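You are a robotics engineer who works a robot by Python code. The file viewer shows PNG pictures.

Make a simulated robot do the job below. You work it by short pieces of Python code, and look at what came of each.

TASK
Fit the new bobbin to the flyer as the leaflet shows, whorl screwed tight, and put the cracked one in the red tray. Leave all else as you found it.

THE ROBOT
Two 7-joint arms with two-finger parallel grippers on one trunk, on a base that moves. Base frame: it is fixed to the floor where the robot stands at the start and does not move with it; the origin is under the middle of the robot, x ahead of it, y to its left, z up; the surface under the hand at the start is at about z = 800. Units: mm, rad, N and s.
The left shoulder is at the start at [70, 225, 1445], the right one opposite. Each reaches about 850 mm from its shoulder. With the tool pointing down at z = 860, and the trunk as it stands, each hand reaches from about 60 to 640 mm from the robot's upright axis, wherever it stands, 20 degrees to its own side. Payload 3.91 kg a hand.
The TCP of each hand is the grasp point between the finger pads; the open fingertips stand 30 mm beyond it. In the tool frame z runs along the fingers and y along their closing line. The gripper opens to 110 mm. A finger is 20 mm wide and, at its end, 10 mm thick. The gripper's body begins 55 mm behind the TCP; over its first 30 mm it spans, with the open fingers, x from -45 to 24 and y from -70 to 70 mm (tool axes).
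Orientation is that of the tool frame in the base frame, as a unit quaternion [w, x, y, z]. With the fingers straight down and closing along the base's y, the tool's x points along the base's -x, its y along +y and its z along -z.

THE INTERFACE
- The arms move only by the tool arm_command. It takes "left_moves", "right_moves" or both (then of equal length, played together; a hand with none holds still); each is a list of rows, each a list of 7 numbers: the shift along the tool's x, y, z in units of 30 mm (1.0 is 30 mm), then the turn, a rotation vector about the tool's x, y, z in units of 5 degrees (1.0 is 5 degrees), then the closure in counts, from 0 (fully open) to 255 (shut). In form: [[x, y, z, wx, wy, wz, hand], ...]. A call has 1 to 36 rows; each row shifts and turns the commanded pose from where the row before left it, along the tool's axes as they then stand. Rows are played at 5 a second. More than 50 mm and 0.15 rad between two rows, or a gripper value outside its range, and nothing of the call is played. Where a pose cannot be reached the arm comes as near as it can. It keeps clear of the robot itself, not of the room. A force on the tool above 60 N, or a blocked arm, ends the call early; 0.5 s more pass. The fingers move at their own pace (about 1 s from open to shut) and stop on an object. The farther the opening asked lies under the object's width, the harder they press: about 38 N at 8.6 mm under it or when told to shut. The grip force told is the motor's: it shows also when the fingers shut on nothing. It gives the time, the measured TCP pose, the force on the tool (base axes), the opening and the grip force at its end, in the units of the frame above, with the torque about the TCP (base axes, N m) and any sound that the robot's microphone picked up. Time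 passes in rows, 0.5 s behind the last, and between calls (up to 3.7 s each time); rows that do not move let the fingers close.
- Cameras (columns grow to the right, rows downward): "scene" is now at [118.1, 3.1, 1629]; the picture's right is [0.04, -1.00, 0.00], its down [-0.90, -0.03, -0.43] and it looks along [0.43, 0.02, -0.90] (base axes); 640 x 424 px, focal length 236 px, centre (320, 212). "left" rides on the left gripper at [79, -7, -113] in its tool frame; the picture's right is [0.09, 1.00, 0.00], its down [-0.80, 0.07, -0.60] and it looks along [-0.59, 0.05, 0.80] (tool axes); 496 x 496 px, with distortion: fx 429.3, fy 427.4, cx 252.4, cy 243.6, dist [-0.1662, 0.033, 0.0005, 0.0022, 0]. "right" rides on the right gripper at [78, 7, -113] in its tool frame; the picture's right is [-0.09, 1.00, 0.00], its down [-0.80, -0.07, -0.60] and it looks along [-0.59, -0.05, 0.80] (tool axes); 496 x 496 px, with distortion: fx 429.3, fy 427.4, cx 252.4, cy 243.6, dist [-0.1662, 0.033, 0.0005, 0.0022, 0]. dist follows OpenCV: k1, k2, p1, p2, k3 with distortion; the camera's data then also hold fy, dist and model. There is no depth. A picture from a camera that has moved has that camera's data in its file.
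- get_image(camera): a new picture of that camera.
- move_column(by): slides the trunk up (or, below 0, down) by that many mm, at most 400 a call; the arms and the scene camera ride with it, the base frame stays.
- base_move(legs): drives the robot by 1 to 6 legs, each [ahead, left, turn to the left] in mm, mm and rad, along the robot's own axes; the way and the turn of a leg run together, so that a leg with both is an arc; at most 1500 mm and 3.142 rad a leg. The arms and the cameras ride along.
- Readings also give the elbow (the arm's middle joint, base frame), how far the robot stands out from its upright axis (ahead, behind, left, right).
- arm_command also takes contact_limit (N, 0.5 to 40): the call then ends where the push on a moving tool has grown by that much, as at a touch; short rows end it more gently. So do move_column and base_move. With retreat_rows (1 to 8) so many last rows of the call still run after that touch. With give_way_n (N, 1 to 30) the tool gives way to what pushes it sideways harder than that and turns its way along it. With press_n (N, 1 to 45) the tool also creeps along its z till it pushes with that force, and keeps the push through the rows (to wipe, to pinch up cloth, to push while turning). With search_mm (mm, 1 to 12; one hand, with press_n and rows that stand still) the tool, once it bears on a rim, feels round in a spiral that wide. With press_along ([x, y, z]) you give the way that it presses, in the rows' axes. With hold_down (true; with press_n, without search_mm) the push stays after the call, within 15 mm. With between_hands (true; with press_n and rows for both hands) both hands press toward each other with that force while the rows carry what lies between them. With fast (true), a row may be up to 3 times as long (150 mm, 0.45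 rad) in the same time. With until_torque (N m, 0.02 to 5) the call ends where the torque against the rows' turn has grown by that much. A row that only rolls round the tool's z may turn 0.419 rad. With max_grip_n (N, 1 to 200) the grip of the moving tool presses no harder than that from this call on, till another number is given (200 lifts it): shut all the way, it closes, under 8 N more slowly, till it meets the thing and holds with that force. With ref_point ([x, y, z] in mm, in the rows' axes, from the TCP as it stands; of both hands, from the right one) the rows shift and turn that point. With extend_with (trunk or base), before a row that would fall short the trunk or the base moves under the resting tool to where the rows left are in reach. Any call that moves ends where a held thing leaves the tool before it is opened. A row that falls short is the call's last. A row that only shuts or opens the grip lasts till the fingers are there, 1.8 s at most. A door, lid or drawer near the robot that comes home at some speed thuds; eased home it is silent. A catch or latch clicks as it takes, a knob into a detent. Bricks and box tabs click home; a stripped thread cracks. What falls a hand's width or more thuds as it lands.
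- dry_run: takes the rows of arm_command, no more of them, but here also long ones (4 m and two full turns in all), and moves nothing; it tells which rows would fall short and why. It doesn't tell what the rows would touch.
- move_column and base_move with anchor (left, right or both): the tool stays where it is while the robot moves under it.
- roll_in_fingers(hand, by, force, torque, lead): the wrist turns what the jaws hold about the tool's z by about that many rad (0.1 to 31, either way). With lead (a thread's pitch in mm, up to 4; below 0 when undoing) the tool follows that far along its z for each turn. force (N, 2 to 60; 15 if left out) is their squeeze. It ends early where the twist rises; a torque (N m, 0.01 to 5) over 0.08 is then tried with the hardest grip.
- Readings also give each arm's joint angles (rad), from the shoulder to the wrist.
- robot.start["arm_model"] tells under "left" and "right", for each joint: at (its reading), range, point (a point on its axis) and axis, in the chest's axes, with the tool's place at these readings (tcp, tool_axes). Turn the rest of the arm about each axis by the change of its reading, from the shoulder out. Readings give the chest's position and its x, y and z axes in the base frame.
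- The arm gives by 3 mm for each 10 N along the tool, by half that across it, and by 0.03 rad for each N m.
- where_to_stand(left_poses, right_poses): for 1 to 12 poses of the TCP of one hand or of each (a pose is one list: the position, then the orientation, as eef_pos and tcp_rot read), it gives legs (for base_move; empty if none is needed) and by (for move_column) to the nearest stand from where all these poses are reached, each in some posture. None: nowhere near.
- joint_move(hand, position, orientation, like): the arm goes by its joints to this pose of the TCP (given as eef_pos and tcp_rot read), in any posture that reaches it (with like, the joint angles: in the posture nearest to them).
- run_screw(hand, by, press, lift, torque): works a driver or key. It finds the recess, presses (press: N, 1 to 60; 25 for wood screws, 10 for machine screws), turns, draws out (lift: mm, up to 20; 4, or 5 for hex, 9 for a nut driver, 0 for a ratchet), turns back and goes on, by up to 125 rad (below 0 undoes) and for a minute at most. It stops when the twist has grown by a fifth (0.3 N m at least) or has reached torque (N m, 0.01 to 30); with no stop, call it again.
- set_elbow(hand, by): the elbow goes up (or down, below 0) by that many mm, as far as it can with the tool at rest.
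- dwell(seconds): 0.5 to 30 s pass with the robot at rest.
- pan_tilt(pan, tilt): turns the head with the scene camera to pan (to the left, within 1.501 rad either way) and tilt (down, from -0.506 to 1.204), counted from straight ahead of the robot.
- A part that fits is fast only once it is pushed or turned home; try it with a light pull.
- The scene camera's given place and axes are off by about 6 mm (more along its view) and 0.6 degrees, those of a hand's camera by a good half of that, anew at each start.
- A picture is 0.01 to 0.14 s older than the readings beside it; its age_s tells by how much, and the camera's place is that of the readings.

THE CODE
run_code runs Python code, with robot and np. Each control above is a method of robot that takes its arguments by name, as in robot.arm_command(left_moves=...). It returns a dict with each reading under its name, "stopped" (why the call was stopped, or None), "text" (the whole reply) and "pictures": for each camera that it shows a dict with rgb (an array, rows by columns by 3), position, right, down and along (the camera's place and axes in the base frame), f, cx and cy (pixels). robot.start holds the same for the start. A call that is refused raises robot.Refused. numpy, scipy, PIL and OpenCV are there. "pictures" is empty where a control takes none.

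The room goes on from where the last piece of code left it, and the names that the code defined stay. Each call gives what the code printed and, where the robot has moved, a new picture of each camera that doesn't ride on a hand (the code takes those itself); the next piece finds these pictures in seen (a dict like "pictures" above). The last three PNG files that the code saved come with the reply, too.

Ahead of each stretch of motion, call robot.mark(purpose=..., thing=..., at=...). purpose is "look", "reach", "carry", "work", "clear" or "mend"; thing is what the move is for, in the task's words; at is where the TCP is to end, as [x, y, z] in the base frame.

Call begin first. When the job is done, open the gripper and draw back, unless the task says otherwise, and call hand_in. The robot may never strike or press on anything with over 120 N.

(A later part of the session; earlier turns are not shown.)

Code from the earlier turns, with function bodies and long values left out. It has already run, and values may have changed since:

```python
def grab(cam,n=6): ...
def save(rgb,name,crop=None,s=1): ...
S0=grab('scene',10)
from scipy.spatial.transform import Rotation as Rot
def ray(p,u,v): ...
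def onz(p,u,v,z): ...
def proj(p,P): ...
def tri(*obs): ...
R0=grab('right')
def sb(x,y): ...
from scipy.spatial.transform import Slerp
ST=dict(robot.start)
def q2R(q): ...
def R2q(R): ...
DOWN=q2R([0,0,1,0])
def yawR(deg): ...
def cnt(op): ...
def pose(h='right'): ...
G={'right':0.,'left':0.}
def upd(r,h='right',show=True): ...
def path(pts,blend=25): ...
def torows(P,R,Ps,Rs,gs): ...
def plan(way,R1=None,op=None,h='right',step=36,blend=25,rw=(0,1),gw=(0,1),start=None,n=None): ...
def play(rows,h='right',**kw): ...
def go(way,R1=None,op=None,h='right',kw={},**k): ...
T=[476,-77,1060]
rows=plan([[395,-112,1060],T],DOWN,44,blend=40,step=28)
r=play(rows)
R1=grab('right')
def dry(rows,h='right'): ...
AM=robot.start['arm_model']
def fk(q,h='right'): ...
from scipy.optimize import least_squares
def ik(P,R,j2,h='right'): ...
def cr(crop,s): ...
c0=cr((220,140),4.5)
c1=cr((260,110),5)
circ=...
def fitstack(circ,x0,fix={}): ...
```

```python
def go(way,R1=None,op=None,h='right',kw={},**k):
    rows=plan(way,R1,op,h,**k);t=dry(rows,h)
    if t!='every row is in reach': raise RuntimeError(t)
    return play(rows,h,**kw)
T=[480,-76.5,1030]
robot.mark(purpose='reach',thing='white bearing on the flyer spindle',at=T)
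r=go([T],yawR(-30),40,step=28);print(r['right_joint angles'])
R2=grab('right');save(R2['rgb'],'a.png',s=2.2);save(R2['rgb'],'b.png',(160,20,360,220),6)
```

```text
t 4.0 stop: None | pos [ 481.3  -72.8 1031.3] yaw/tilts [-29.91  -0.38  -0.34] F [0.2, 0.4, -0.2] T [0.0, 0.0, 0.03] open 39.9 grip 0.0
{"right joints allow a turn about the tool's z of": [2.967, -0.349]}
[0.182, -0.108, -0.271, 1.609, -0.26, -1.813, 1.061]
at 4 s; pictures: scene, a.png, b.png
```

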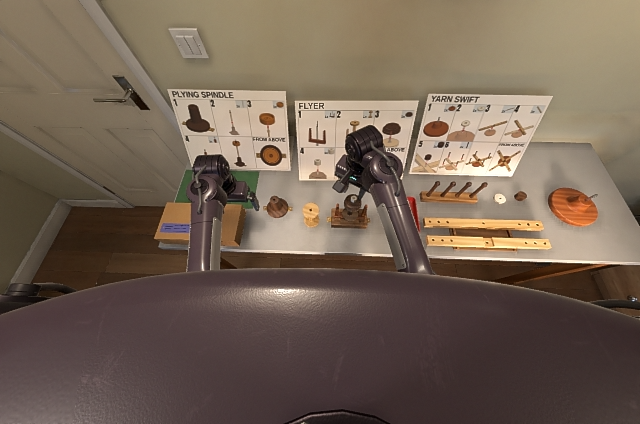

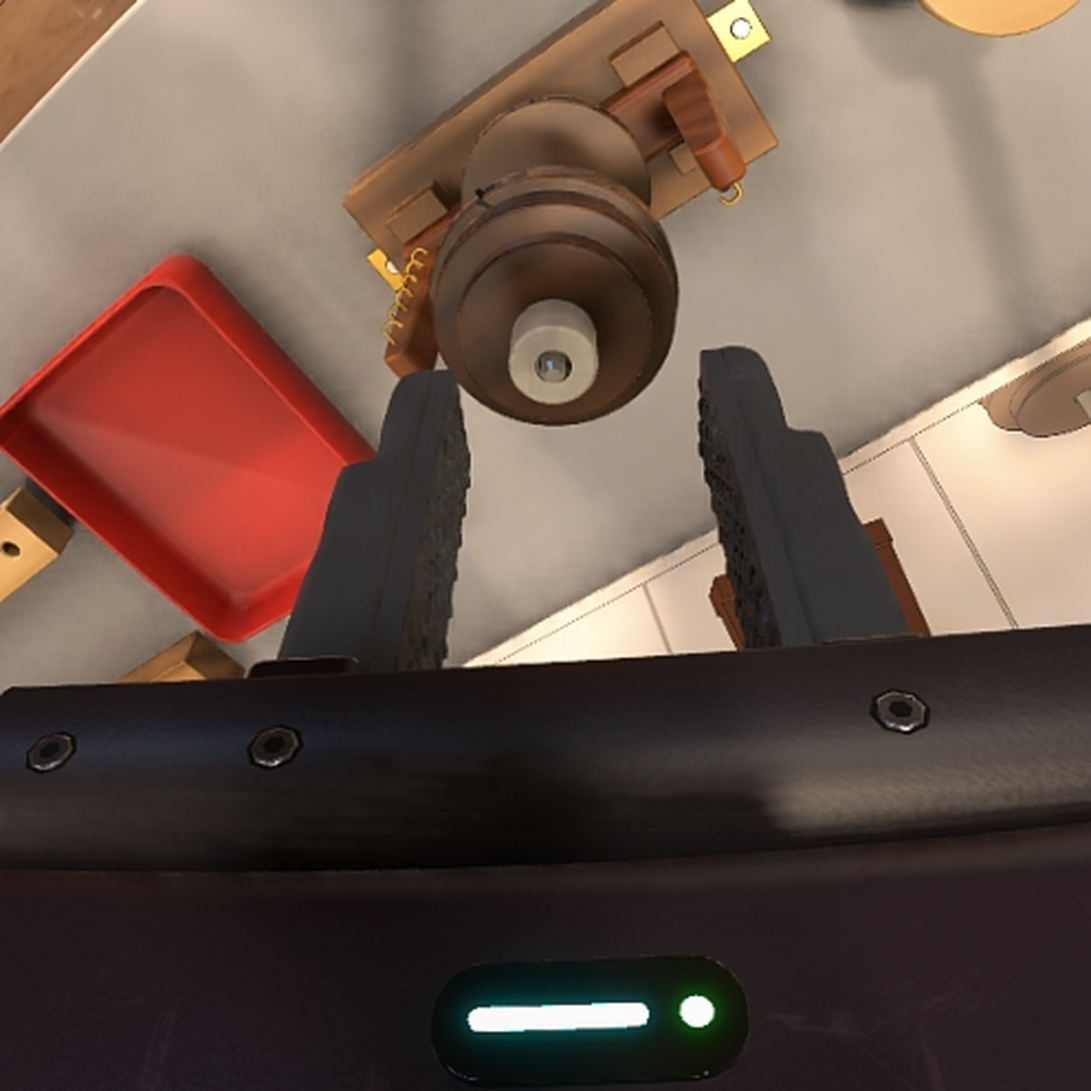

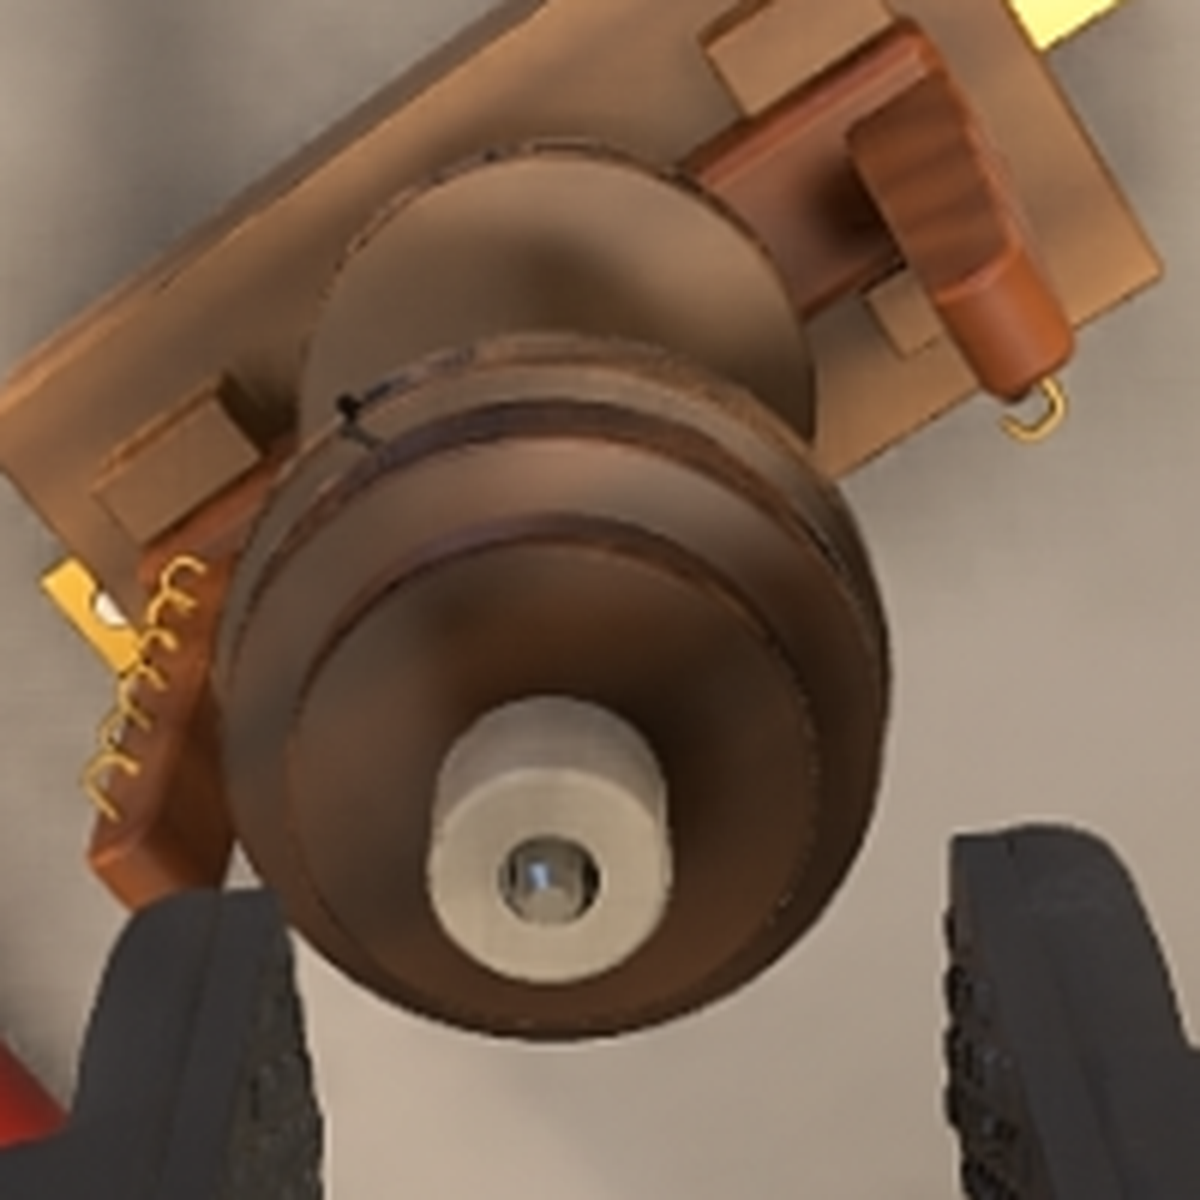

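```python
def camR(p): return np.array([p['right'],p['down'],p['along']]).T
P0=np.array(robot.start['right_eef_pos']);Q0=q2R(robot.start['right_tcp_rot'])
ct=Q0.inv().apply(R0['position']-P0);cR=Q0.inv().as_matrix()@camR(R0)
print(ct,cR.T)
def toolof(p):
    R=Rot.from_matrix(camR(p)@cR.T);return p['position']-R.apply(ct),R
for p in (R0,R1,R2):
    P,R=toolof(p);print(P,(R*DOWN.inv()).as_euler('zyx',degrees=True))
c2=cr((160,20),6)
circ['low'].append((R2,[c2(*p) for p in [(560,152),(420,190),(320,310),(700,192),(795,310),(815,400)]]))
circ['topf'].append((R2,[c2(*p) for p in [(560,362),(400,397),(700,395),(810,480)]]))
circ['wh1'].append((R2,[c2(*p) for p in [(555,435),(380,482),(260,605),(226,750),(310,945),(540,1043),(760,970),(868,820),(870,660),(740,492)]]))
circ['wh2'].append((R2,[c2(*p) for p in [(555,537),(380,600),(286,780),(350,940),(545,1026),(750,940),(818,780),(730,603)]]))
circ['bushb'].append((R2,[c2(*p) for p in [(555,695),(470,725),(437,790),(635,728),(665,790)]]))
circ['busht'].append((R2,[c2(*p) for p in [(550,768),(465,800),(427,875),(465,952),(550,984),(635,953),(672,875),(637,800)]]))
fitstack(circ,[480,-77,950]);
print('crack',tri((R0,*c0(590,623)),(R1,*c1(372,598)),(R2,*c2(345,428))))
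print('screw',tri((R0,484/2-.5,418/2-.5),(R1,508/2.2-.5,390/2.2-.5),(R2,*c2(110,608))))
print('corner',tri((R0,*c0(130,234)),(R1,520/2.2-.5,347/2.2-.5),(R2,342/2.2-.5,203/2.2-.5)))
# fingers
for p,op,obs in ((R0,110,[(233/2,354/2),(825/2,308/2)]),(R1,83.2,[(331/2.2,381/2.2),(829/2.2,343/2.2)]),(R2,39.9,[c2(275,890),c2(950,836)])):
    P,R=toolof(p)
    print(proj(p,P+R.apply([[10,-op/2,30],[10,op/2,30],[-10,-op/2,30],[-10,op/2,30]])).ravel(),np.array(obs).ravel())
save(R0['rgb'],'a.png',(60,150,160,250),9);save(R0['rgb'],'b.png',(380,130,480,230),9);save(R2['rgb'],'c.png',(150,140,400,310),5)
```

```text
[  79.43    7.9  -113.44] [[-0.09  1.    0.  ]
 [-0.8  -0.07 -0.6 ]
 [-0.59 -0.05  0.8 ]]
[ 352.7 -130.  1026.3] [0.   0.11 0.  ]
[ 376.53 -120.72 1046.5 ] [-0.02  0.05 -0.04]
[ 480.1   -73.97 1031.29] [-29.93  -0.26  -0.3 ]
axis [484.17 -76.32] rms 0.7929838800964939
  low z 854.1 d 57.5
  topf z 934.6 d 55.4
  wh1 z 950.0 d 53.5
  wh2 z 957.4 d 42.1
  bushb z 957.5 d 17.4
  busht z 971.6 d 18.6
crack (array([454.98, -76.14, 937.22]), [np.float64(0.25927449213593506), np.float64(1.1483586321721226), np.float64(1.2545316794996615)])
screw (array([ 483.15, -151.42,  799.38]), [np.float64(0.9655134304935532), np.float64(1.0669108163488705), np.float64(1.906586332619065)])
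corner (array([ 450.27, -141.39,  826.57]), [np.float64(0.820085112800598), np.float64(0.6569184735052824), np.float64(0.9224627198278966)])
[104.68 177.53 396.86 154.07 118.12 220.76 391.94 200.38] [116.5 177.  412.5 154. ]
[138.14 174.18 360.97 156.25 149.7  218.15 358.32 202.62] [150.45 173.18 376.82 155.91]
[194.32 168.94 302.11 160.26 202.48 213.95 303.29 206.44] [205.33 167.83 317.83 158.83]
at 4 s; pictures: a.png, b.png, c.png
```

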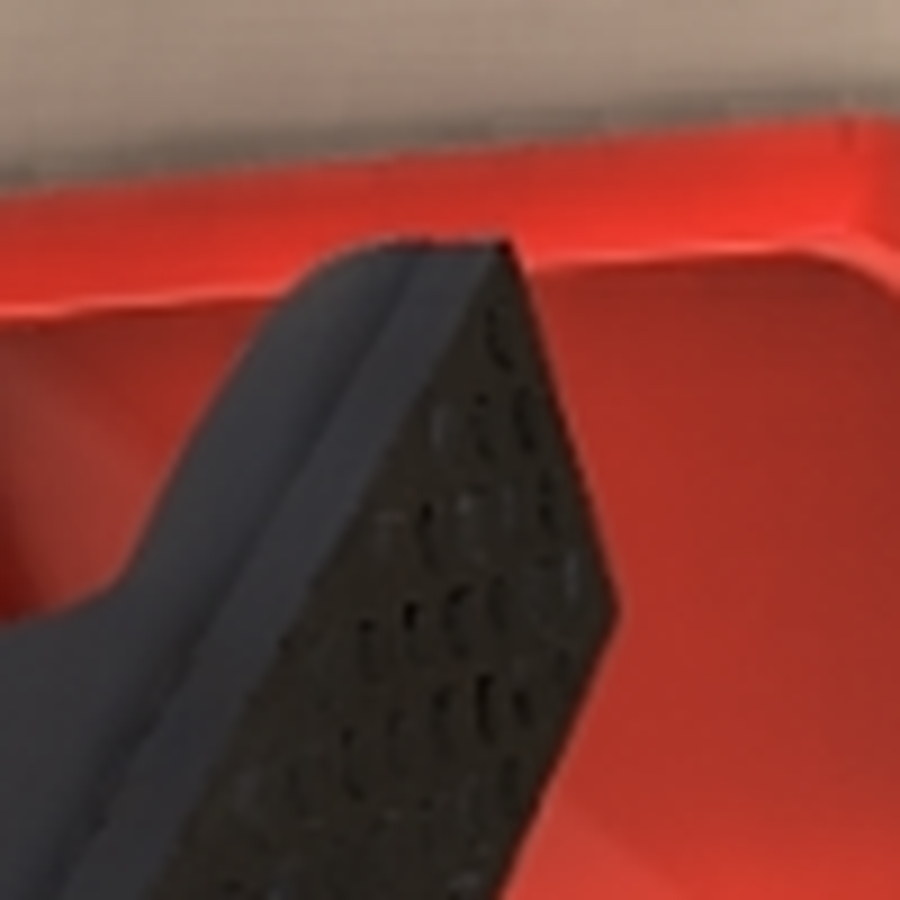

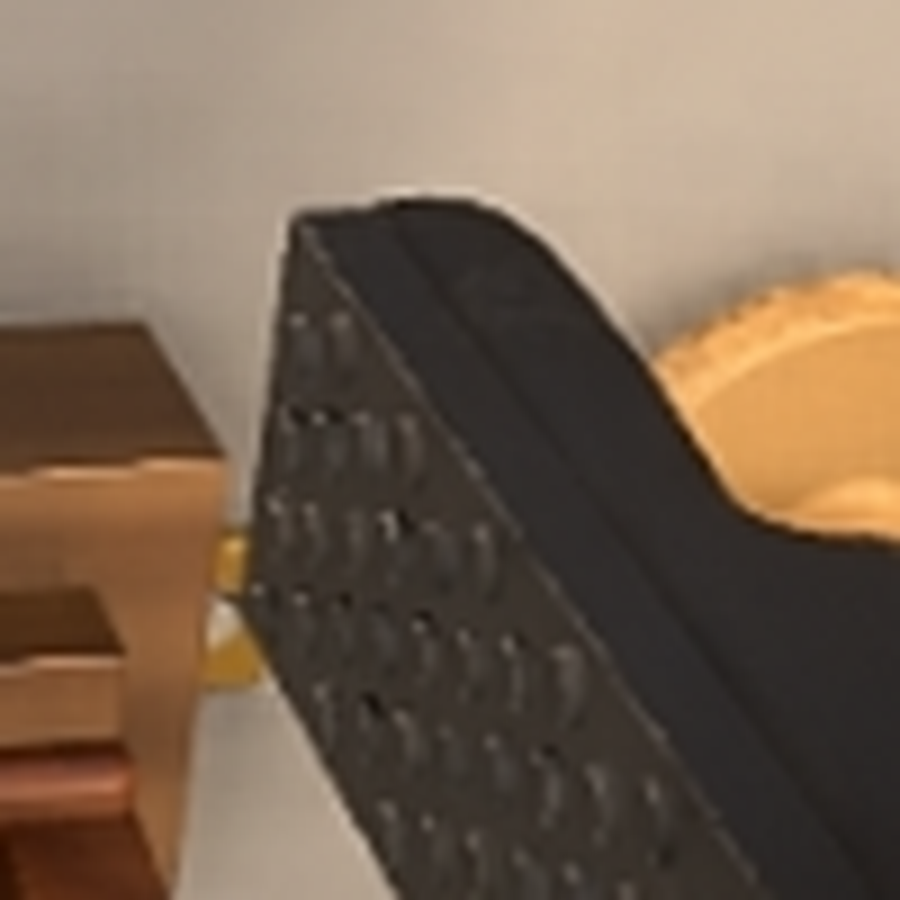

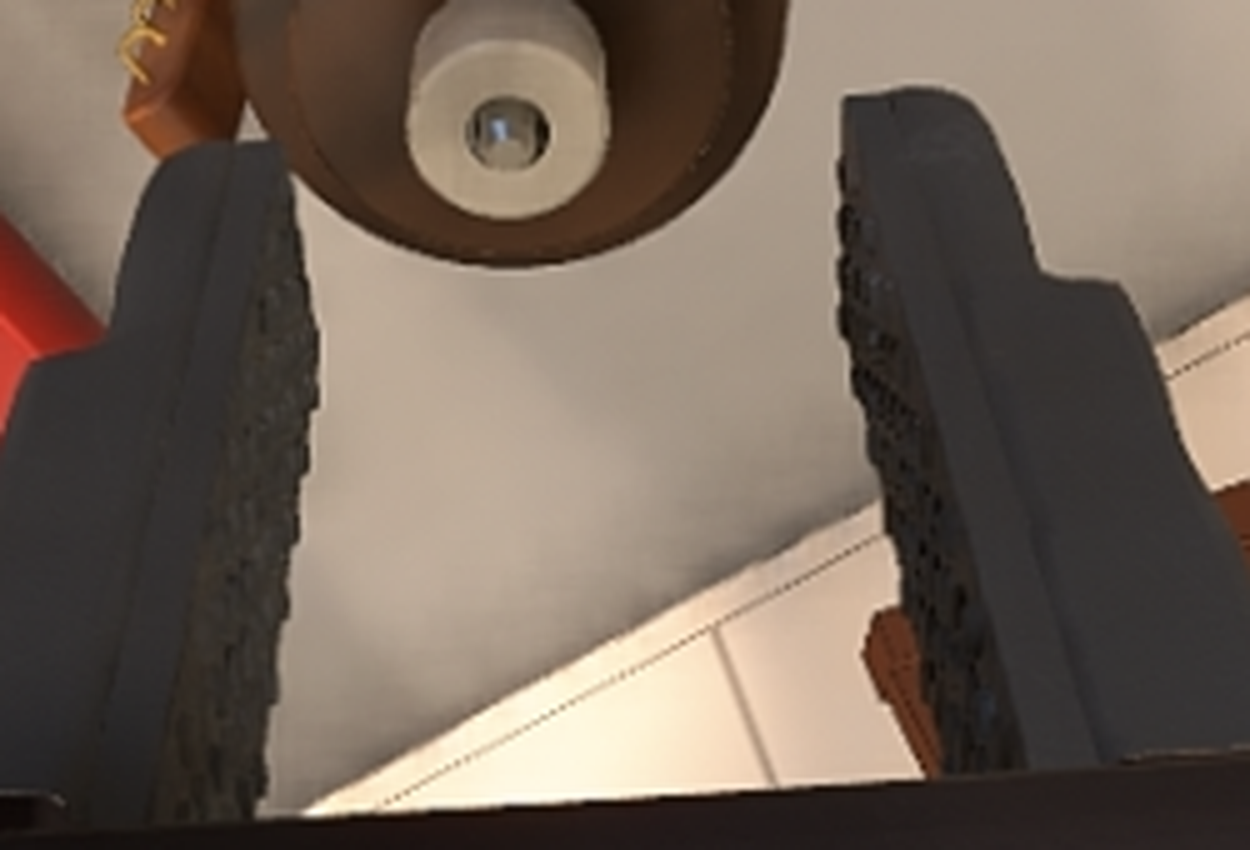

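```python
R0['tcp']=P0;R1['tcp']=np.array([377.1,-120.8,1046.6]);R2['tcp']=np.array([481.3,-72.8,1031.3])
for p in (R0,R1,R2): p['R']=toolof(p)[1]
ca=cr((60,150),9);cb=cr((380,130),9);cc=cr((150,140),5)
FING=[(110,1,-1,ca(510,241)),(110,-1,-1,ca(620,605)),(110,1,1,cb(293,214)),(110,-1,1,cb(243,600)),
      (39.9,1,-1,cc(279,141)),(39.9,1,1,cc(843,97)),(83.2,1,1,c1(583,230)),(83.2,-1,1,c1(569,445))]
def fixcam(p,m):
    q=dict(p);Rc=p['R'].as_matrix()@Rot.from_rotvec(np.radians(m[3:6])).as_matrix()@cR
    q['position']=p['tcp']+p['R'].apply(np.array([78,7,-113.])+m[:3]);q['right'],q['down'],q['along']=Rc.T
    return q
PTS={'crack':[(R0,c0(590,623)),(R1,c1(372,598)),(R2,c2(345,428))],
'screw':[(R0,(484/2-.5,418/2-.5)),(R1,(508/2.2-.5,390/2.2-.5)),(R2,c2(112,606))],
'corner':[(R0,c0(130,234)),(R1,(520/2.2-.5,347/2.2-.5)),(R2,(342/2.2-.5,203/2.2-.5))],
'lug':[(R0,c0(680,291)),(R1,c1(485,290)),(R2,c2(703,45))],
'lug2':[(R0,c0(303,313)),(R1,c1(73,313)),(R2,c2(215,393))]}
def bundle(circ,PTS,extra=None):
    ks=list(circ);ps=list(PTS);nk=len(ks)
    def f(v):
        m=v[:6];out=list(m[:3]/3.5)+list(m[3:]/.35)+[v[6]/1,v[7]/1,v[8]/.5]
        cache={}
        def C(p):
            if id(p) not in cache: cache[id(p)]=fixcam(p,m)
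            return cache[id(p)]
        for op,sx,sy,uv in FING:
            out+=list((proj(C(R0),R0['tcp']+R0['R'].apply([sx*(10+v[6]),sy*(op/2+v[7]),30+v[8]]))[0]-uv)/.7)
        for i,k in enumerate(ks):
            z,r=v[11+2*i:13+2*i]
            for p,pts in circ[k]: out+=[(np.linalg.norm(onz(C(p),u,w,z)[:2]-v[9:11])-r)/.5 for u,w in pts]
        for i,k in enumerate(ps):
            X=v[11+2*nk+3*i:][:3]
            for p,uv in PTS[k]: out+=list((proj(C(p),X)[0]-uv)/1.)
        return np.array(out)
    zs={'low':855,'topf':935,'wh1':950,'wh2':957,'bushb':957,'busht':972}
    x0=np.r_[np.zeros(9),483,-78,np.ravel([[zs.get(k,950),20] for k in ks]),np.ravel([tri(*[(p,*uv) for p,uv in PTS[k]])[0] for k in ps])]
    s=least_squares(f,x0);sd=np.sqrt(np.diag(np.linalg.inv(s.jac.T@s.jac)))
    print('mount',s.x[:6],sd[:6],'fing',s.x[6:9],'axis',s.x[9:11],sd[9:11],'rms',np.sqrt(np.mean(s.fun**2)))
    for i,k in enumerate(ks): print(' ',k,'z %.1f (%.1f) d %.1f'%(s.x[11+2*i],sd[11+2*i],2*s.x[12+2*i]))
    for i,k in enumerate(ps): print(' ',k,s.x[11+2*nk+3*i:][:3])
    return s.x
X=bundle(circ,PTS);M=X[:6]
C0,C1,C2=[fixcam(p,M) for p in (R0,R1,R2)]
print('block foot',tri((C0,*c0(130,160)),(C1,521/2.2-.5,314/2.2-.5)),[onz(C0,*c0(130,160),z) for z in (795,800,805)])
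```

```text
mount [ 0.48 -3.98 -0.59  0.25  0.06 -0.34] [0.59 0.29 0.94 0.09 0.16 0.08] fing [-0.75  0.66  0.03] axis [483.94 -80.74] [0.33 0.24] rms 1.0021367443614322
  low z 854.9 (1.2) d 57.7
  topf z 935.6 (1.0) d 55.9
  wh1 z 950.4 (0.9) d 53.3
  wh2 z 957.7 (0.9) d 41.6
  bushb z 958.6 (1.0) d 17.8
  busht z 971.8 (0.9) d 18.0
  crack [454.82 -80.84 937.79]
  screw [ 483.11 -156.13  800.57]
  corner [ 450.08 -146.21  828.24]
  lug [461.63 -46.41 840.49]
  lug2 [ 461.98 -115.24  839.45]
block foot (array([ 454.33, -147.45,  788.42]), [np.float64(0.1962910819263781), np.float64(0.19629108192643963)]) [array([ 450.9 , -146.88,  795.  ]), array([ 448.34, -146.59,  800.  ]), array([ 445.79, -146.31,  805.  ])]
at 4 s; pictures: none, as the robot has not moved
```

```python
AX=np.array([483.9,-80.7])
def pic(n=4):
    p=grab('right',n);p['tcp']=np.array(ST['right_eef_pos']);Pc,p['R']=toolof(p)
    print('reading minus camera pose',p['tcp']-(p['position']-p['R'].apply([78,7,-113])))
    return p
T=[*AX,991]
robot.mark(purpose='reach',thing='white bearing on the flyer spindle',at=T)
r=go([[*AX,1008],T],yawR(-30),34,step=14,blend=8)
R3=pic();save(R3['rgb'],'a.png',(160,60,360,260),6)
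```

```text
t 5.4 stop: None | pos [482.9 -82.5 991.8] yaw/tilts [-30.02   0.47   0.01] F [0.3, -0.2, 0.1] T [0.02, 0.04, 0.02] open 33.7 grip 0.0
{"right joints allow a turn about the tool's z of": [3.142, -0.873]}
reading minus camera pose [-0.04  0.38  0.29]
at 5 s; pictures: scene, a.png
```

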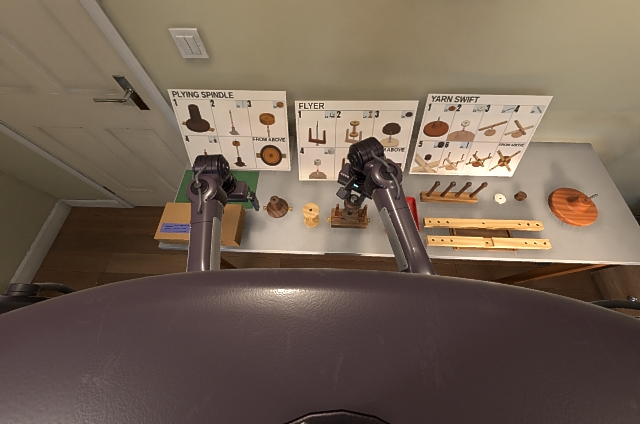

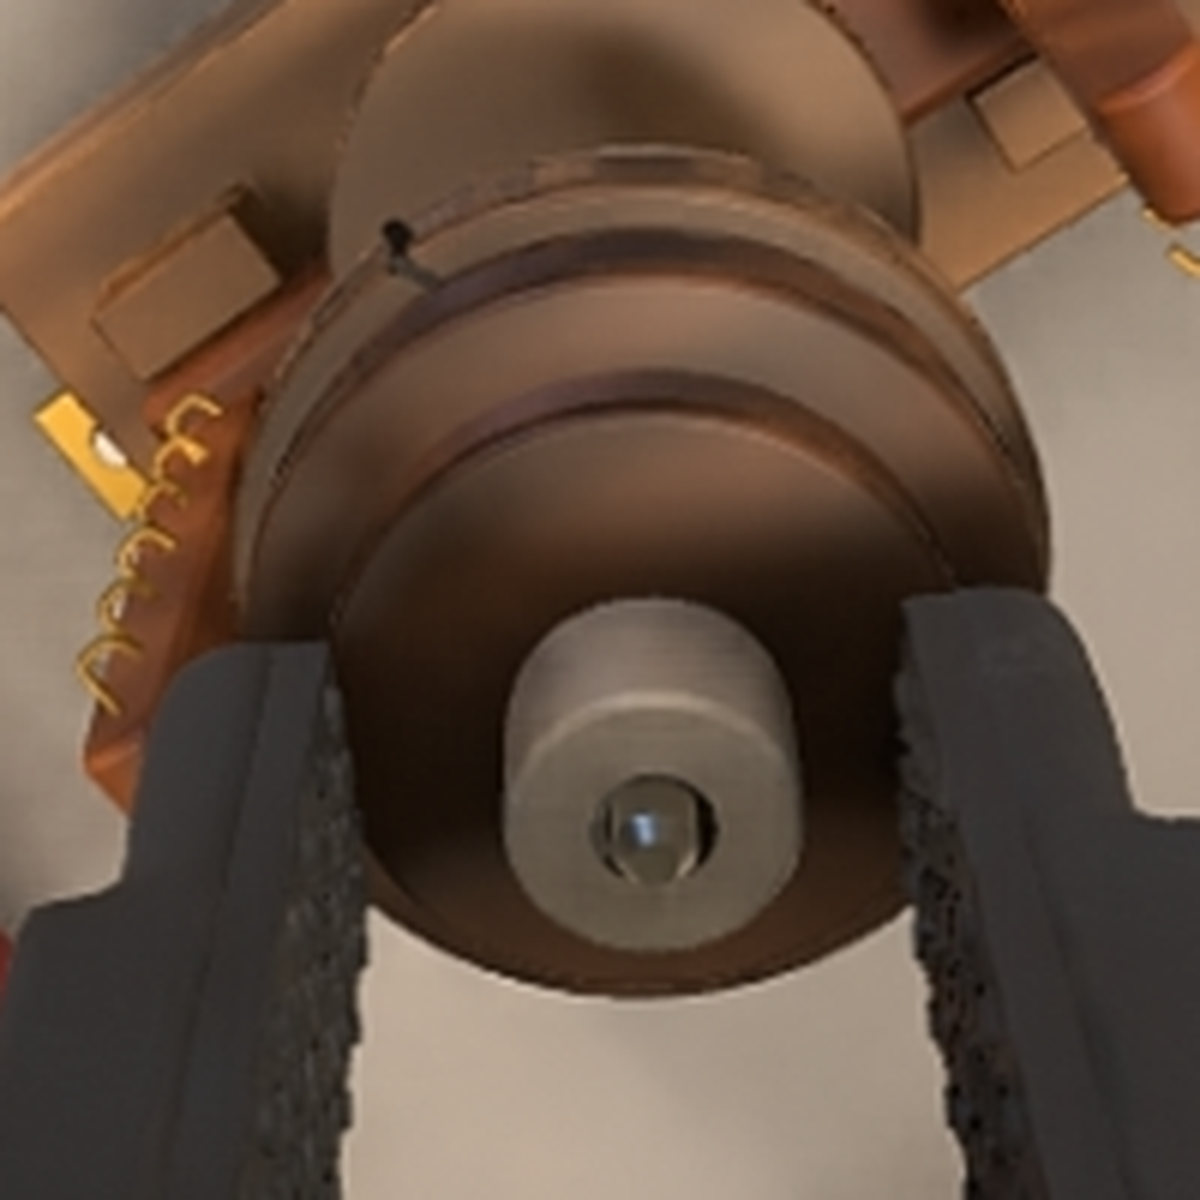

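```python
c3=cr((160,60),6)
circ['topf'].append((R3,[c3(*p) for p in [(650,180),(500,208),(800,208),(920,285)]]))
circ['wh1'].append((R3,[c3(*p) for p in [(650,273),(440,325),(290,480),(650,998),(480,965),(850,950),(860,330),(1010,480)]]))
circ['wh2'].append((R3,[c3(*p) for p in [(650,410),(470,462),(350,610),(830,465),(930,570)]]))
circ['bushb'].append((R3,[c3(*p) for p in [(655,597),(560,630),(515,690),(750,632),(787,700)]]))
circ['busht'].append((R3,[c3(*p) for p in [(655,693),(550,730),(504,820),(548,912),(655,951),(760,912),(803,820),(760,732)]]))
PTS['crack'].append((R3,c3(393,262)));PTS['screw'].append((R3,c3(113,447)));PTS['lug2'].append((R3,c3(228,208)))
FING+=[(33.7,1,-1,c3(328,641)),(33.7,1,1,c3(903,601))]
X=bundle(circ,PTS);M=X[:6]
def toolcam():
    q=dict(R0);q['tcp']=np.zeros(3);q['R']=Rot.identity();return fixcam(q,M)
def circ_tool(pts,d=None,z=None):
    C=toolcam()
    def f(v):
        zz=v[2] if z is None else z;rr=d/2 if d is not None else v[2]
        return [np.linalg.norm(onz(C,u,w,zz)[:2]-v[:2])-rr for u,w in pts]
    s=least_squares(f,[0,0,25]);return s.x,np.sqrt(np.mean(s.fun**2))
print(circ_tool(circ['busht'][-1][1],d=18),circ_tool(circ['wh1'][-1][1],d=53.5))
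```

```text
mount [-0.22 -3.75 -1.3   0.34  0.38 -0.35] [0.45 0.24 0.82 0.08 0.1  0.07] fing [-0.76  0.75  0.01] axis [483.6 -80.8] [0.28 0.2 ] rms 0.9602407210212103
  low z 853.4 (1.0) d 57.9
  topf z 935.5 (0.9) d 56.6
  wh1 z 949.9 (0.8) d 53.5
  wh2 z 957.4 (0.8) d 41.6
  bushb z 958.2 (0.9) d 17.8
  busht z 971.6 (0.8) d 18.0
  crack [454.14 -81.06 937.79]
  screw [ 481.95 -156.56  800.35]
  corner [ 449.22 -146.45  827.48]
  lug [460.97 -46.35 839.26]
  lug2 [ 460.65 -115.37  839.46]
(array([-0.35,  1.72, 21.04]), np.float64(0.05999427806557394)) (array([ 0.78,  1.83, 40.54]), np.float64(0.17983353818225858))
at 5 s; pictures: none, as the robot has not moved
```

```python
AX=np.array([483.7,-80.8])
robot.mark(purpose='reach',thing='white bearing on the flyer spindle',at=[*AX,990.8])
r=play([[0,1.7/30,1/30,0,0,0,cnt(26)],[0,0,0,0,0,0,255]],max_grip_n=15)
BUSH_GRIP=pose()
R4=pic();save(R4['rgb'],'a.png',(160,60,360,260),6)
print(dry(plan([[*AX,1030],[395,-205,1010],[395,-205,842]],yawR(0),blend=[18,60])))
```

```text
t 6.8 stop: None | pos [485.1 -81.6 989.9] yaw/tilts [-30.02   0.19   0.17] F [0.8, 0.9, 1.2] T [0.09, -0.02, 0.0] open 17.1 grip 14.1
{"right joints allow a turn about the tool's z of": [3.316, -0.873]}
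reading minus camera pose [ 3.09 -1.48 -0.49]
every row is in reach
at 7 s; pictures: scene, a.png
```

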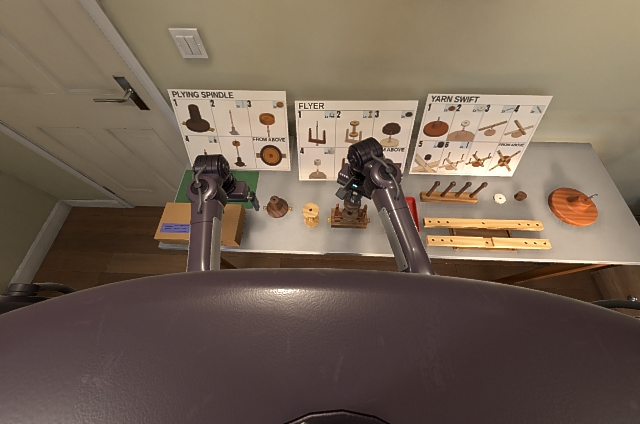

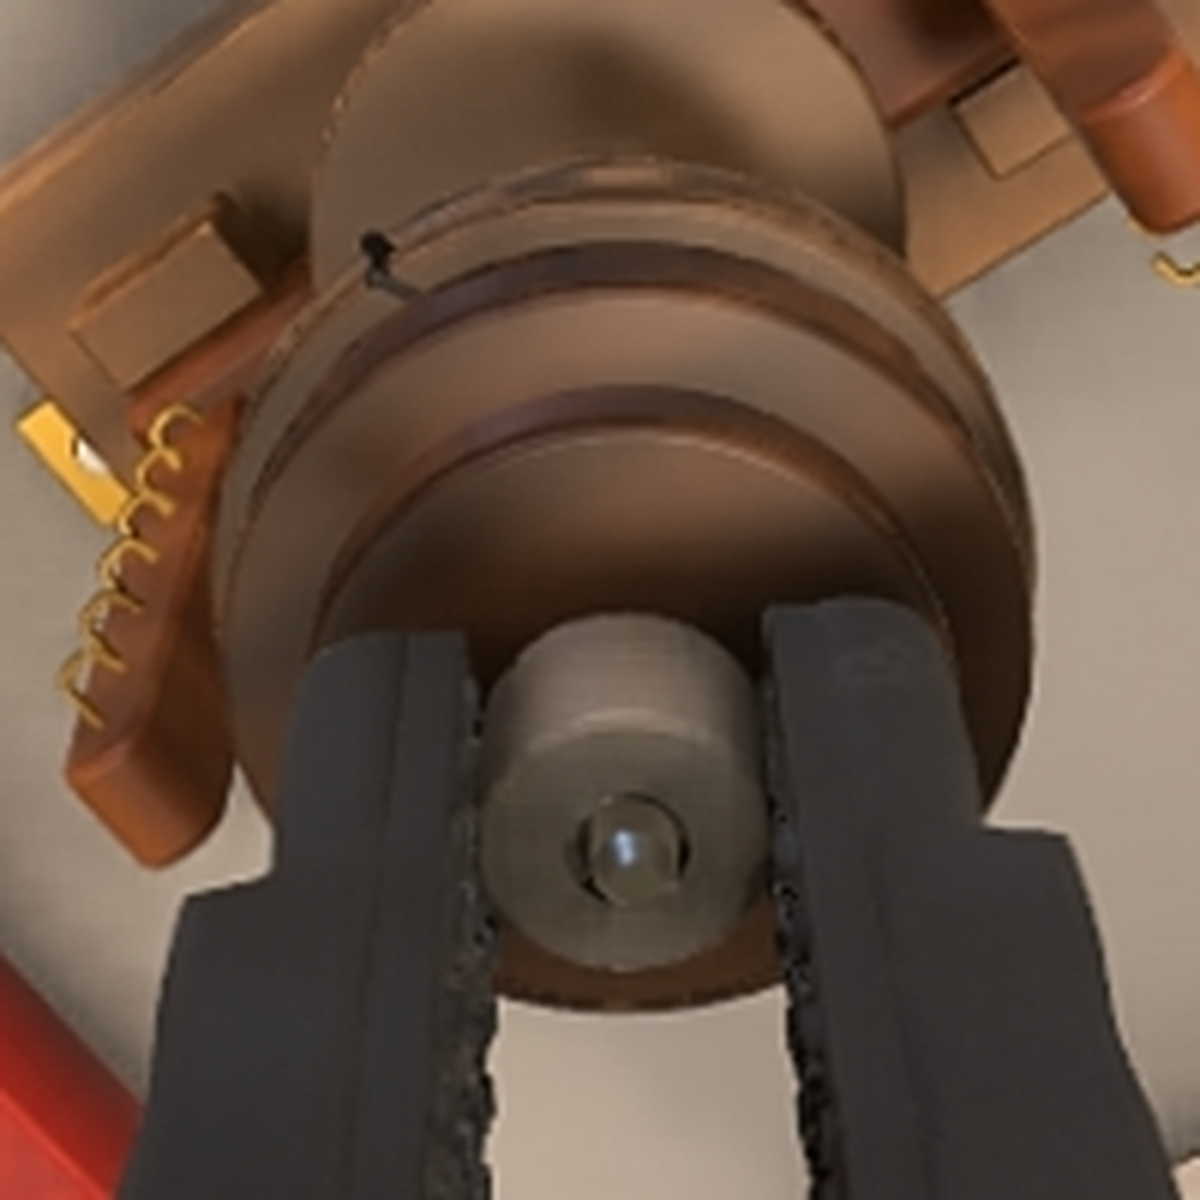

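```python
CMD=[np.array([*AX,990.4]),yawR(-30)]
def play(rows,h='right',**kw):
    r=robot.arm_command(**{h+'_moves':rows},**kw);G[h]=rows[-1][6];upd(r,h)
    if r['stopped'] or any('out of reach' in k for k in r) or 'press_n' in kw or 'give_way_n' in kw:
        P,R=pose();CMD[:]=[P,yawR((R*DOWN.inv()).as_euler('zyx',degrees=True)[0])]
    else:
        for w in rows:
            CMD[:]=[CMD[0]+CMD[1].apply(np.array(w[:3])*30),CMD[1]*Rot.from_rotvec(np.radians(5)*np.array(w[3:6]))]
        print('cmd',CMD[0],'reading-cmd',pose()[0]-CMD[0])
    return r
def go(way,R1=None,op=None,h='right',kw={},**k):
    rows=plan(way,R1,op,h,start=tuple(CMD),**k);t=dry(rows,h)
    if t!='every row is in reach': raise RuntimeError(t)
    return play(rows,h,**kw)
def pic(n=4):
    p=grab('right',n);Pc,p['R']=toolof(p);Pc=p['position']-p['R'].apply([78,7,-113])
    p['tcp']=(np.array(ST['right_eef_pos'])+Pc)/2;p['cmd']=tuple(CMD)
    print('camera pose',Pc,(p['R']*DOWN.inv()).as_euler('zyx',degrees=True),'mean',p['tcp'])
    return p
BS=np.array([392,-200.])
robot.mark(purpose='carry',thing='white bearing, set aside on the table',at=[*BS,830])
r=go([[*AX,1035],[*BS,1005],[*BS,840]],yawR(0),blend=[20,60],step=30)
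R5=pic();save(R5['rgb'],'a.png',s=2.2)
```

```text
t 11.0 stop: None | pos [ 393.4 -197.6  841.6] yaw/tilts [-0.11  0.11  0.23] F [0.3, 0.1, 0.5] T [-0.04, -0.01, 0.06] open 17.1 grip 14.3
{"right joints allow a turn about the tool's z of": [2.094, -5.585]}
cmd [ 392. -200.  840.] reading-cmd [1.4 2.4 1.6]
camera pose [ 390.45 -198.18  840.44] [-0.02  0.17  0.23] mean [ 391.93 -197.89  841.02]
at 11 s; pictures: scene, a.png
```

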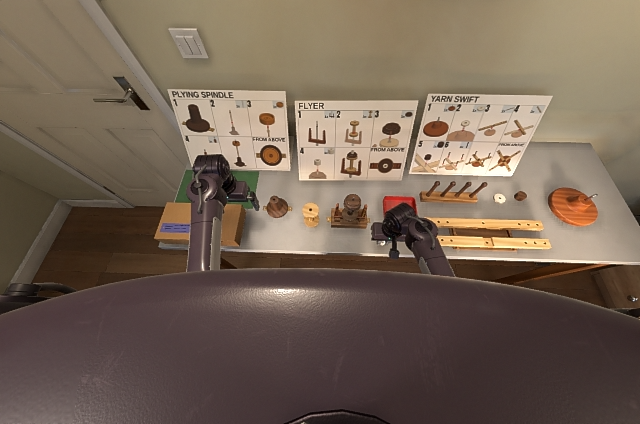

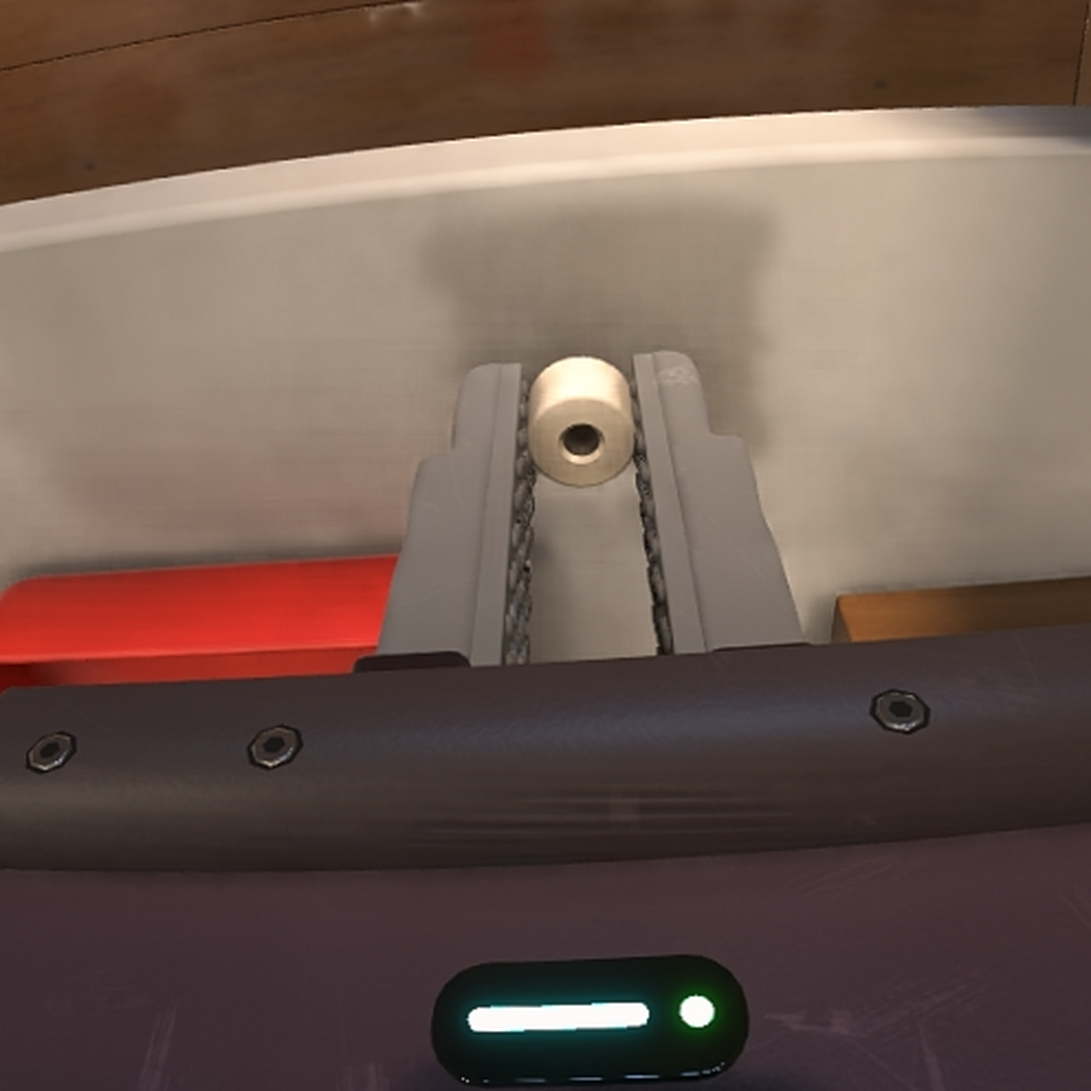

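```python
def down(mm,step=2,**kw):
    n=int(np.ceil(abs(mm)/step));return play([[0,0,mm/n/30,0,0,0,G['right']]]*n,**kw)
r=down(14,2,contact_limit=2.5);print(r['text'][-900:])
R6=pic();save(R6['rgb'],'a.png',(160,100,360,300),5)
S1=grab('scene',10);save(S1['rgb'],'b.png',(365,105,420,152),20)
```

```text
t 12.9 stop: stopped in row 7 (right hand): the force on the tool changed by as much as was asked; the commanded pose now lies on the row's line, as far along as the tool got | pos [ 391.  -198.3  830.4] yaw/tilts [-0.11  0.11  0.23] F [-0.2, 0.6, -0.3] T [0.02, 0.01, 0.01] open 17.1 grip 14.1
{"right joints allow a turn about the tool's z of": [1.92, -5.585], 'stopped in row 7 (right hand)': "the force on the tool changed by as much as was asked; the commanded pose now lies on the row's line, as far along as the tool got"}
: 0.2
left_joint angles: [0.044, 0.002, 0.201, 1.581, -0.12, -1.623, -0.082]
left_elbow: [102.6, 230.5, 1148.4]
right_eef_pos: [391.0, -198.3, 830.4]
right_tcp_rot: [-0.001, 0.001, 1.0, 0.002]
right_force: [-0.2, 0.6, -0.3]
right_wrist_torque: [0.02, 0.01, 0.01]
right_opening: 17.1
right_grip_force: 14.1
right_joint angles: [-0.089, 0.147, -0.145, 1.382, -0.431, -1.244, 0.571]
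right_elbow: [62.4, -265.1, 1146.5]
right joints allow a turn about the tool's z of: [1.92, -5.585]
trunk travel left (down, up): [-940.0, 0.0]
robot x, y, heading: [2.2, 1.6, -0.0]
stands out: [506.0, 265.0, 363.0, 324.0]
chest position: [3.8, -0.1, 1445.0]
chest axes: [[1.0, 0.0, -0.003], [0.0, 1.0, 0.0], [0.003, 0.0, 1.0]]
head pan, tilt: [0.037, 1.122]
stopped in row 7 (right hand): the force on the tool changed by as much as was asked; the commanded pose now lies on the row's line, as far along as the tool got
camera pose [ 390.51 -198.1   830.57] [-0.04  0.15  0.23] mean [ 390.75 -198.2   830.49]
at 13 s; pictures: scene, a.png, b.png
```

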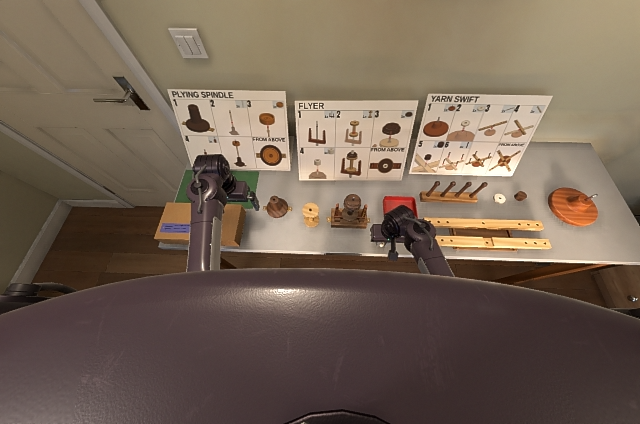

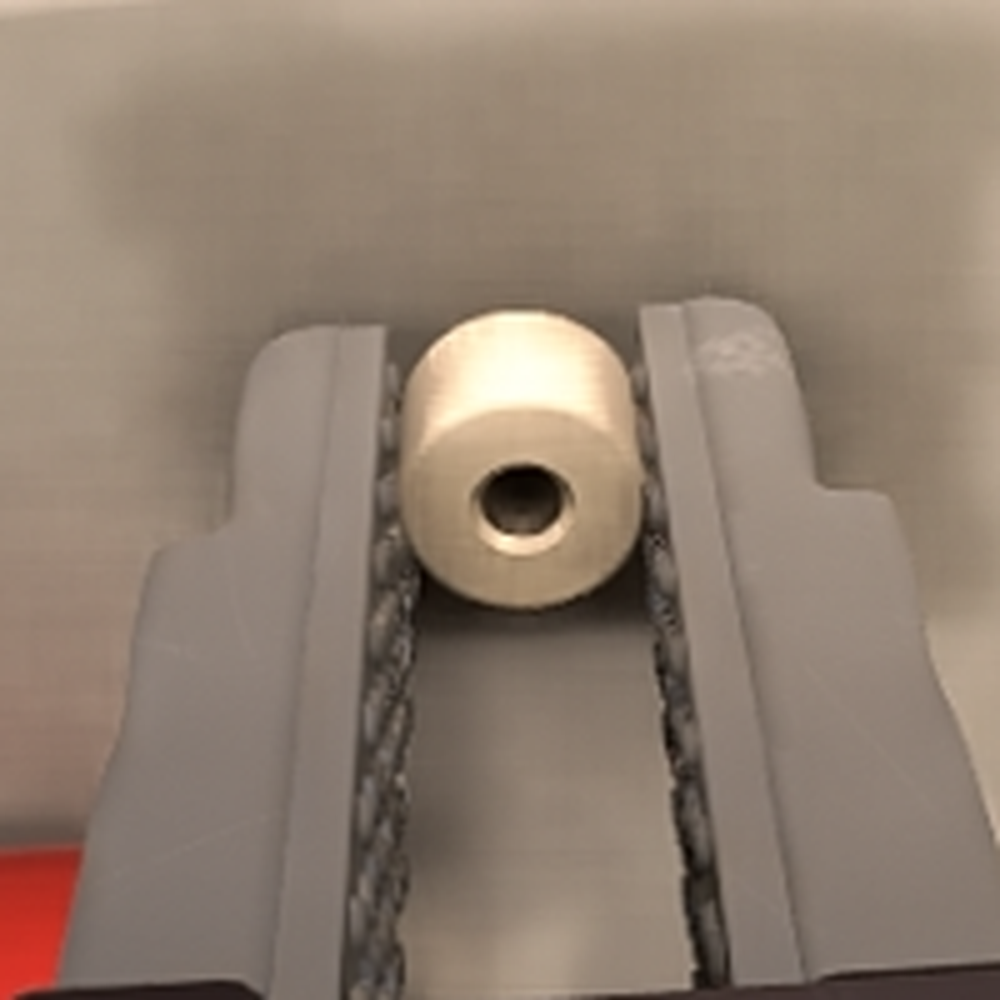

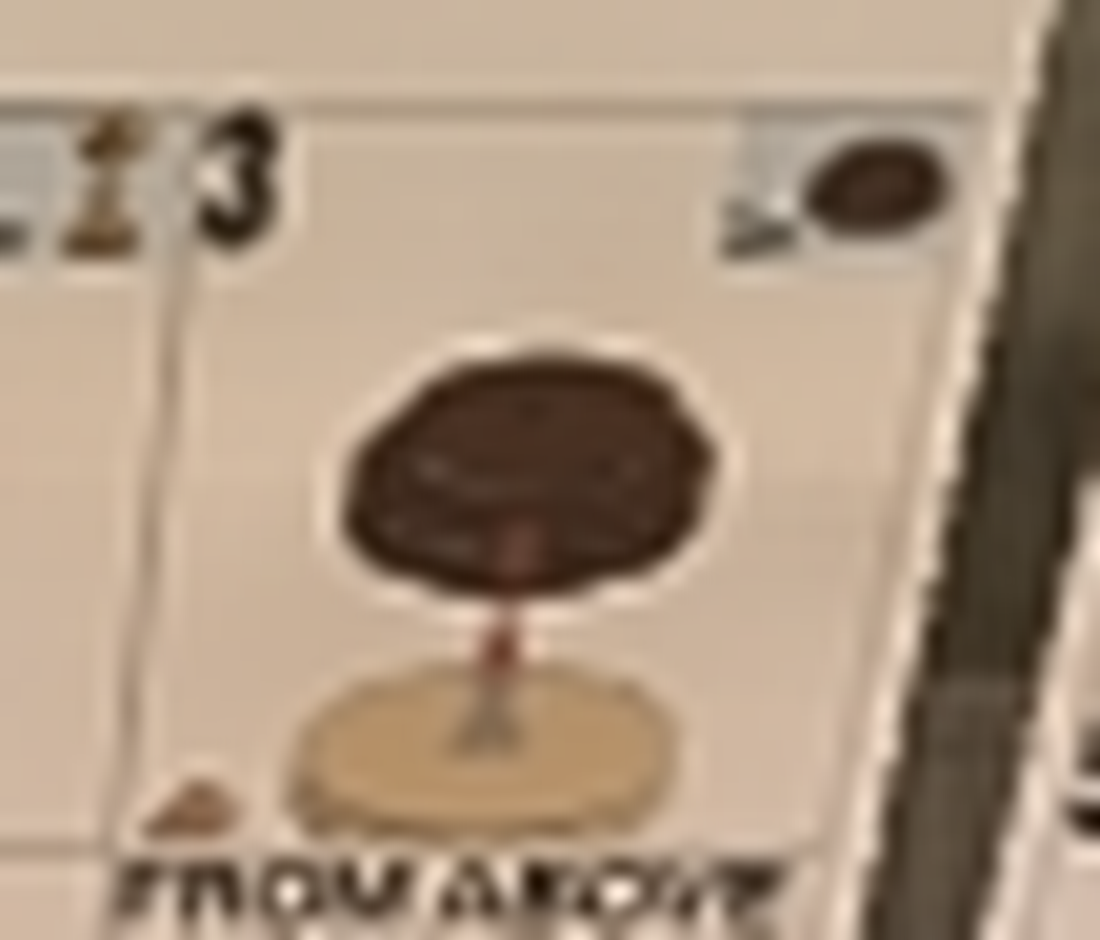

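```python
CMD[:]=[np.array([*BS,830.2]),yawR(0)];BUSH_SET=tuple(CMD)
def play(rows,h='right',**kw):
    r=robot.arm_command(**{h+'_moves':rows},**kw);G[h]=rows[-1][6];upd(r,h)
    if r['stopped'] or any('out of reach' in k for k in r) or 'press_n' in kw or 'give_way_n' in kw:
        P,R=pose();yaw=(R*DOWN.inv()).as_euler('zyx',degrees=True)[0]
        if np.abs(np.array(rows)[:,:2]).max()<1e-3 and 'search_mm' not in kw and 'give_way_n' not in kw: P[:2]=CMD[0][:2]
        CMD[:]=[P,yawR(yaw)]
    else:
        for w in rows:
            CMD[:]=[CMD[0]+CMD[1].apply(np.array(w[:3])*30),CMD[1]*Rot.from_rotvec(np.radians(5)*np.array(w[3:6]))]
    print('cmd',CMD[0],'reading-cmd',pose()[0]-CMD[0])
    return r
def zfor(p,uv,r):
    C=fixcam(p,M);o,d=ray(C,*uv);a=d[:2]@d[:2];b=2*(o[:2]-AX)@d[:2];c=(o[:2]-AX)@(o[:2]-AX)-r*r
    t=(-b-np.sqrt(b*b-4*a*c))/2/a;return (o+t*d)[2]
print('whorl edges',zfor(R1,c1(380,670),26.9),zfor(R1,c1(378,623),26.9),zfor(R3,c3(650,273),26.9),zfor(R3,c3(650,228),26.9))
print('flange edges',zfor(R1,c1(385,598),28.8),zfor(R1,c1(385,560),28.8),zfor(R3,c3(650,182),28.8),zfor(R3,c3(650,145),28.8))
rows=plan([[*BS,1020],[*AX,1020],[*AX,990]],yawR(-150),68,start=tuple(CMD),blend=[60,15],rw=(.08,1),gw=(.12,.8),step=30)
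print(len(rows),dry(rows))
rows2=plan([[*BS,1020],[*AX,1020],[*AX,973]],yawR(-150),68,start=tuple(CMD),blend=[60,15],rw=(.08,1),gw=(.12,.8),n=16)
print(dry(rows2+[[0,0,0,0,0,-4,100]]*18))
print(dry(rows2+[[0,0,0,0,0,4,100]]*8))
```

```text
whorl edges 949.6767590699426 939.6917815686252 948.7390414726315 939.0771440630394
flange edges 936.8894999768152 928.0115956614798 934.8706112762485 925.4240783724399
30 every row is in reach
every row is in reach
right hand would fall short: row 20, 21, 22, 23, 24 (row 20: the arm would meet the robot's body; short by 0.0 mm and 0.14 rad; another posture of the arm reaches the last pose; with extend_with the robot looks for a place from which the rows are in reach)
at 13 s; pictures: scene
```

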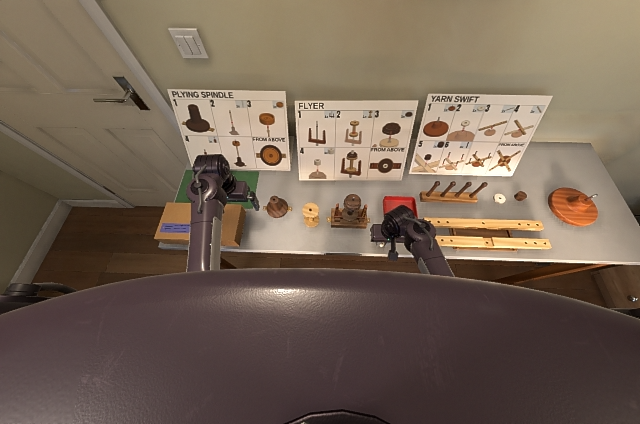

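```python
def grip(op,**kw): return play([[0,0,0,0,0,0,cnt(op)]],**kw)
robot.mark(purpose='clear',thing='white bearing',at=[*BS,830])
r=grip(32)
R7=pic();save(R7['rgb'],'b.png',(160,100,360,300),5)
robot.mark(purpose='reach',thing='whorl',at=[*AX,972])
r=go([[*BS,1020],[*AX,1020],[*AX,986]],yawR(-120),68,blend=[60,15],rw=(.08,.97),gw=(.12,.8),n=22)
R8=pic();save(R8['rgb'],'a.png',(140,60,380,260),5)
```

```text
t 13.6 stop: None | pos [ 391.5 -198.7  830.3] yaw/tilts [-0.12  0.23  0.23] F [0.1, -0.8, 0.4] T [-0.01, 0.02, 0.0] open 32.0 grip 0.1
{'left_mean force': [0.13, 0.01, 0.1], 'right_mean force': [0.06, 0.06, 0.21], "right joints allow a turn about the tool's z of": [1.92, -5.585]}
cmd [ 392.  -200.   830.2] reading-cmd [-0.5  1.3  0.1]
camera pose [ 391.31 -198.87  831.32] [-0.09  0.19  0.18] mean [ 391.4  -198.78  830.81]
t 19.1 stop: None | pos [484.7 -78.6 986. ] yaw/tilts [-119.74    0.21    0.14] F [0.8, 0.5, -0.2] T [0.0, 0.0, -0.01] open 68.4 grip 0.1
{"right joints allow a turn about the tool's z of": [1.745, -2.618]}
cmd [483.7 -80.8 986. ] reading-cmd [1.  2.2 0. ]
camera pose [483.64 -79.21 987.68] [-119.8     0.26    0.2 ] mean [484.17 -78.91 986.84]
at 19 s; pictures: scene, b.png, a.png
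```

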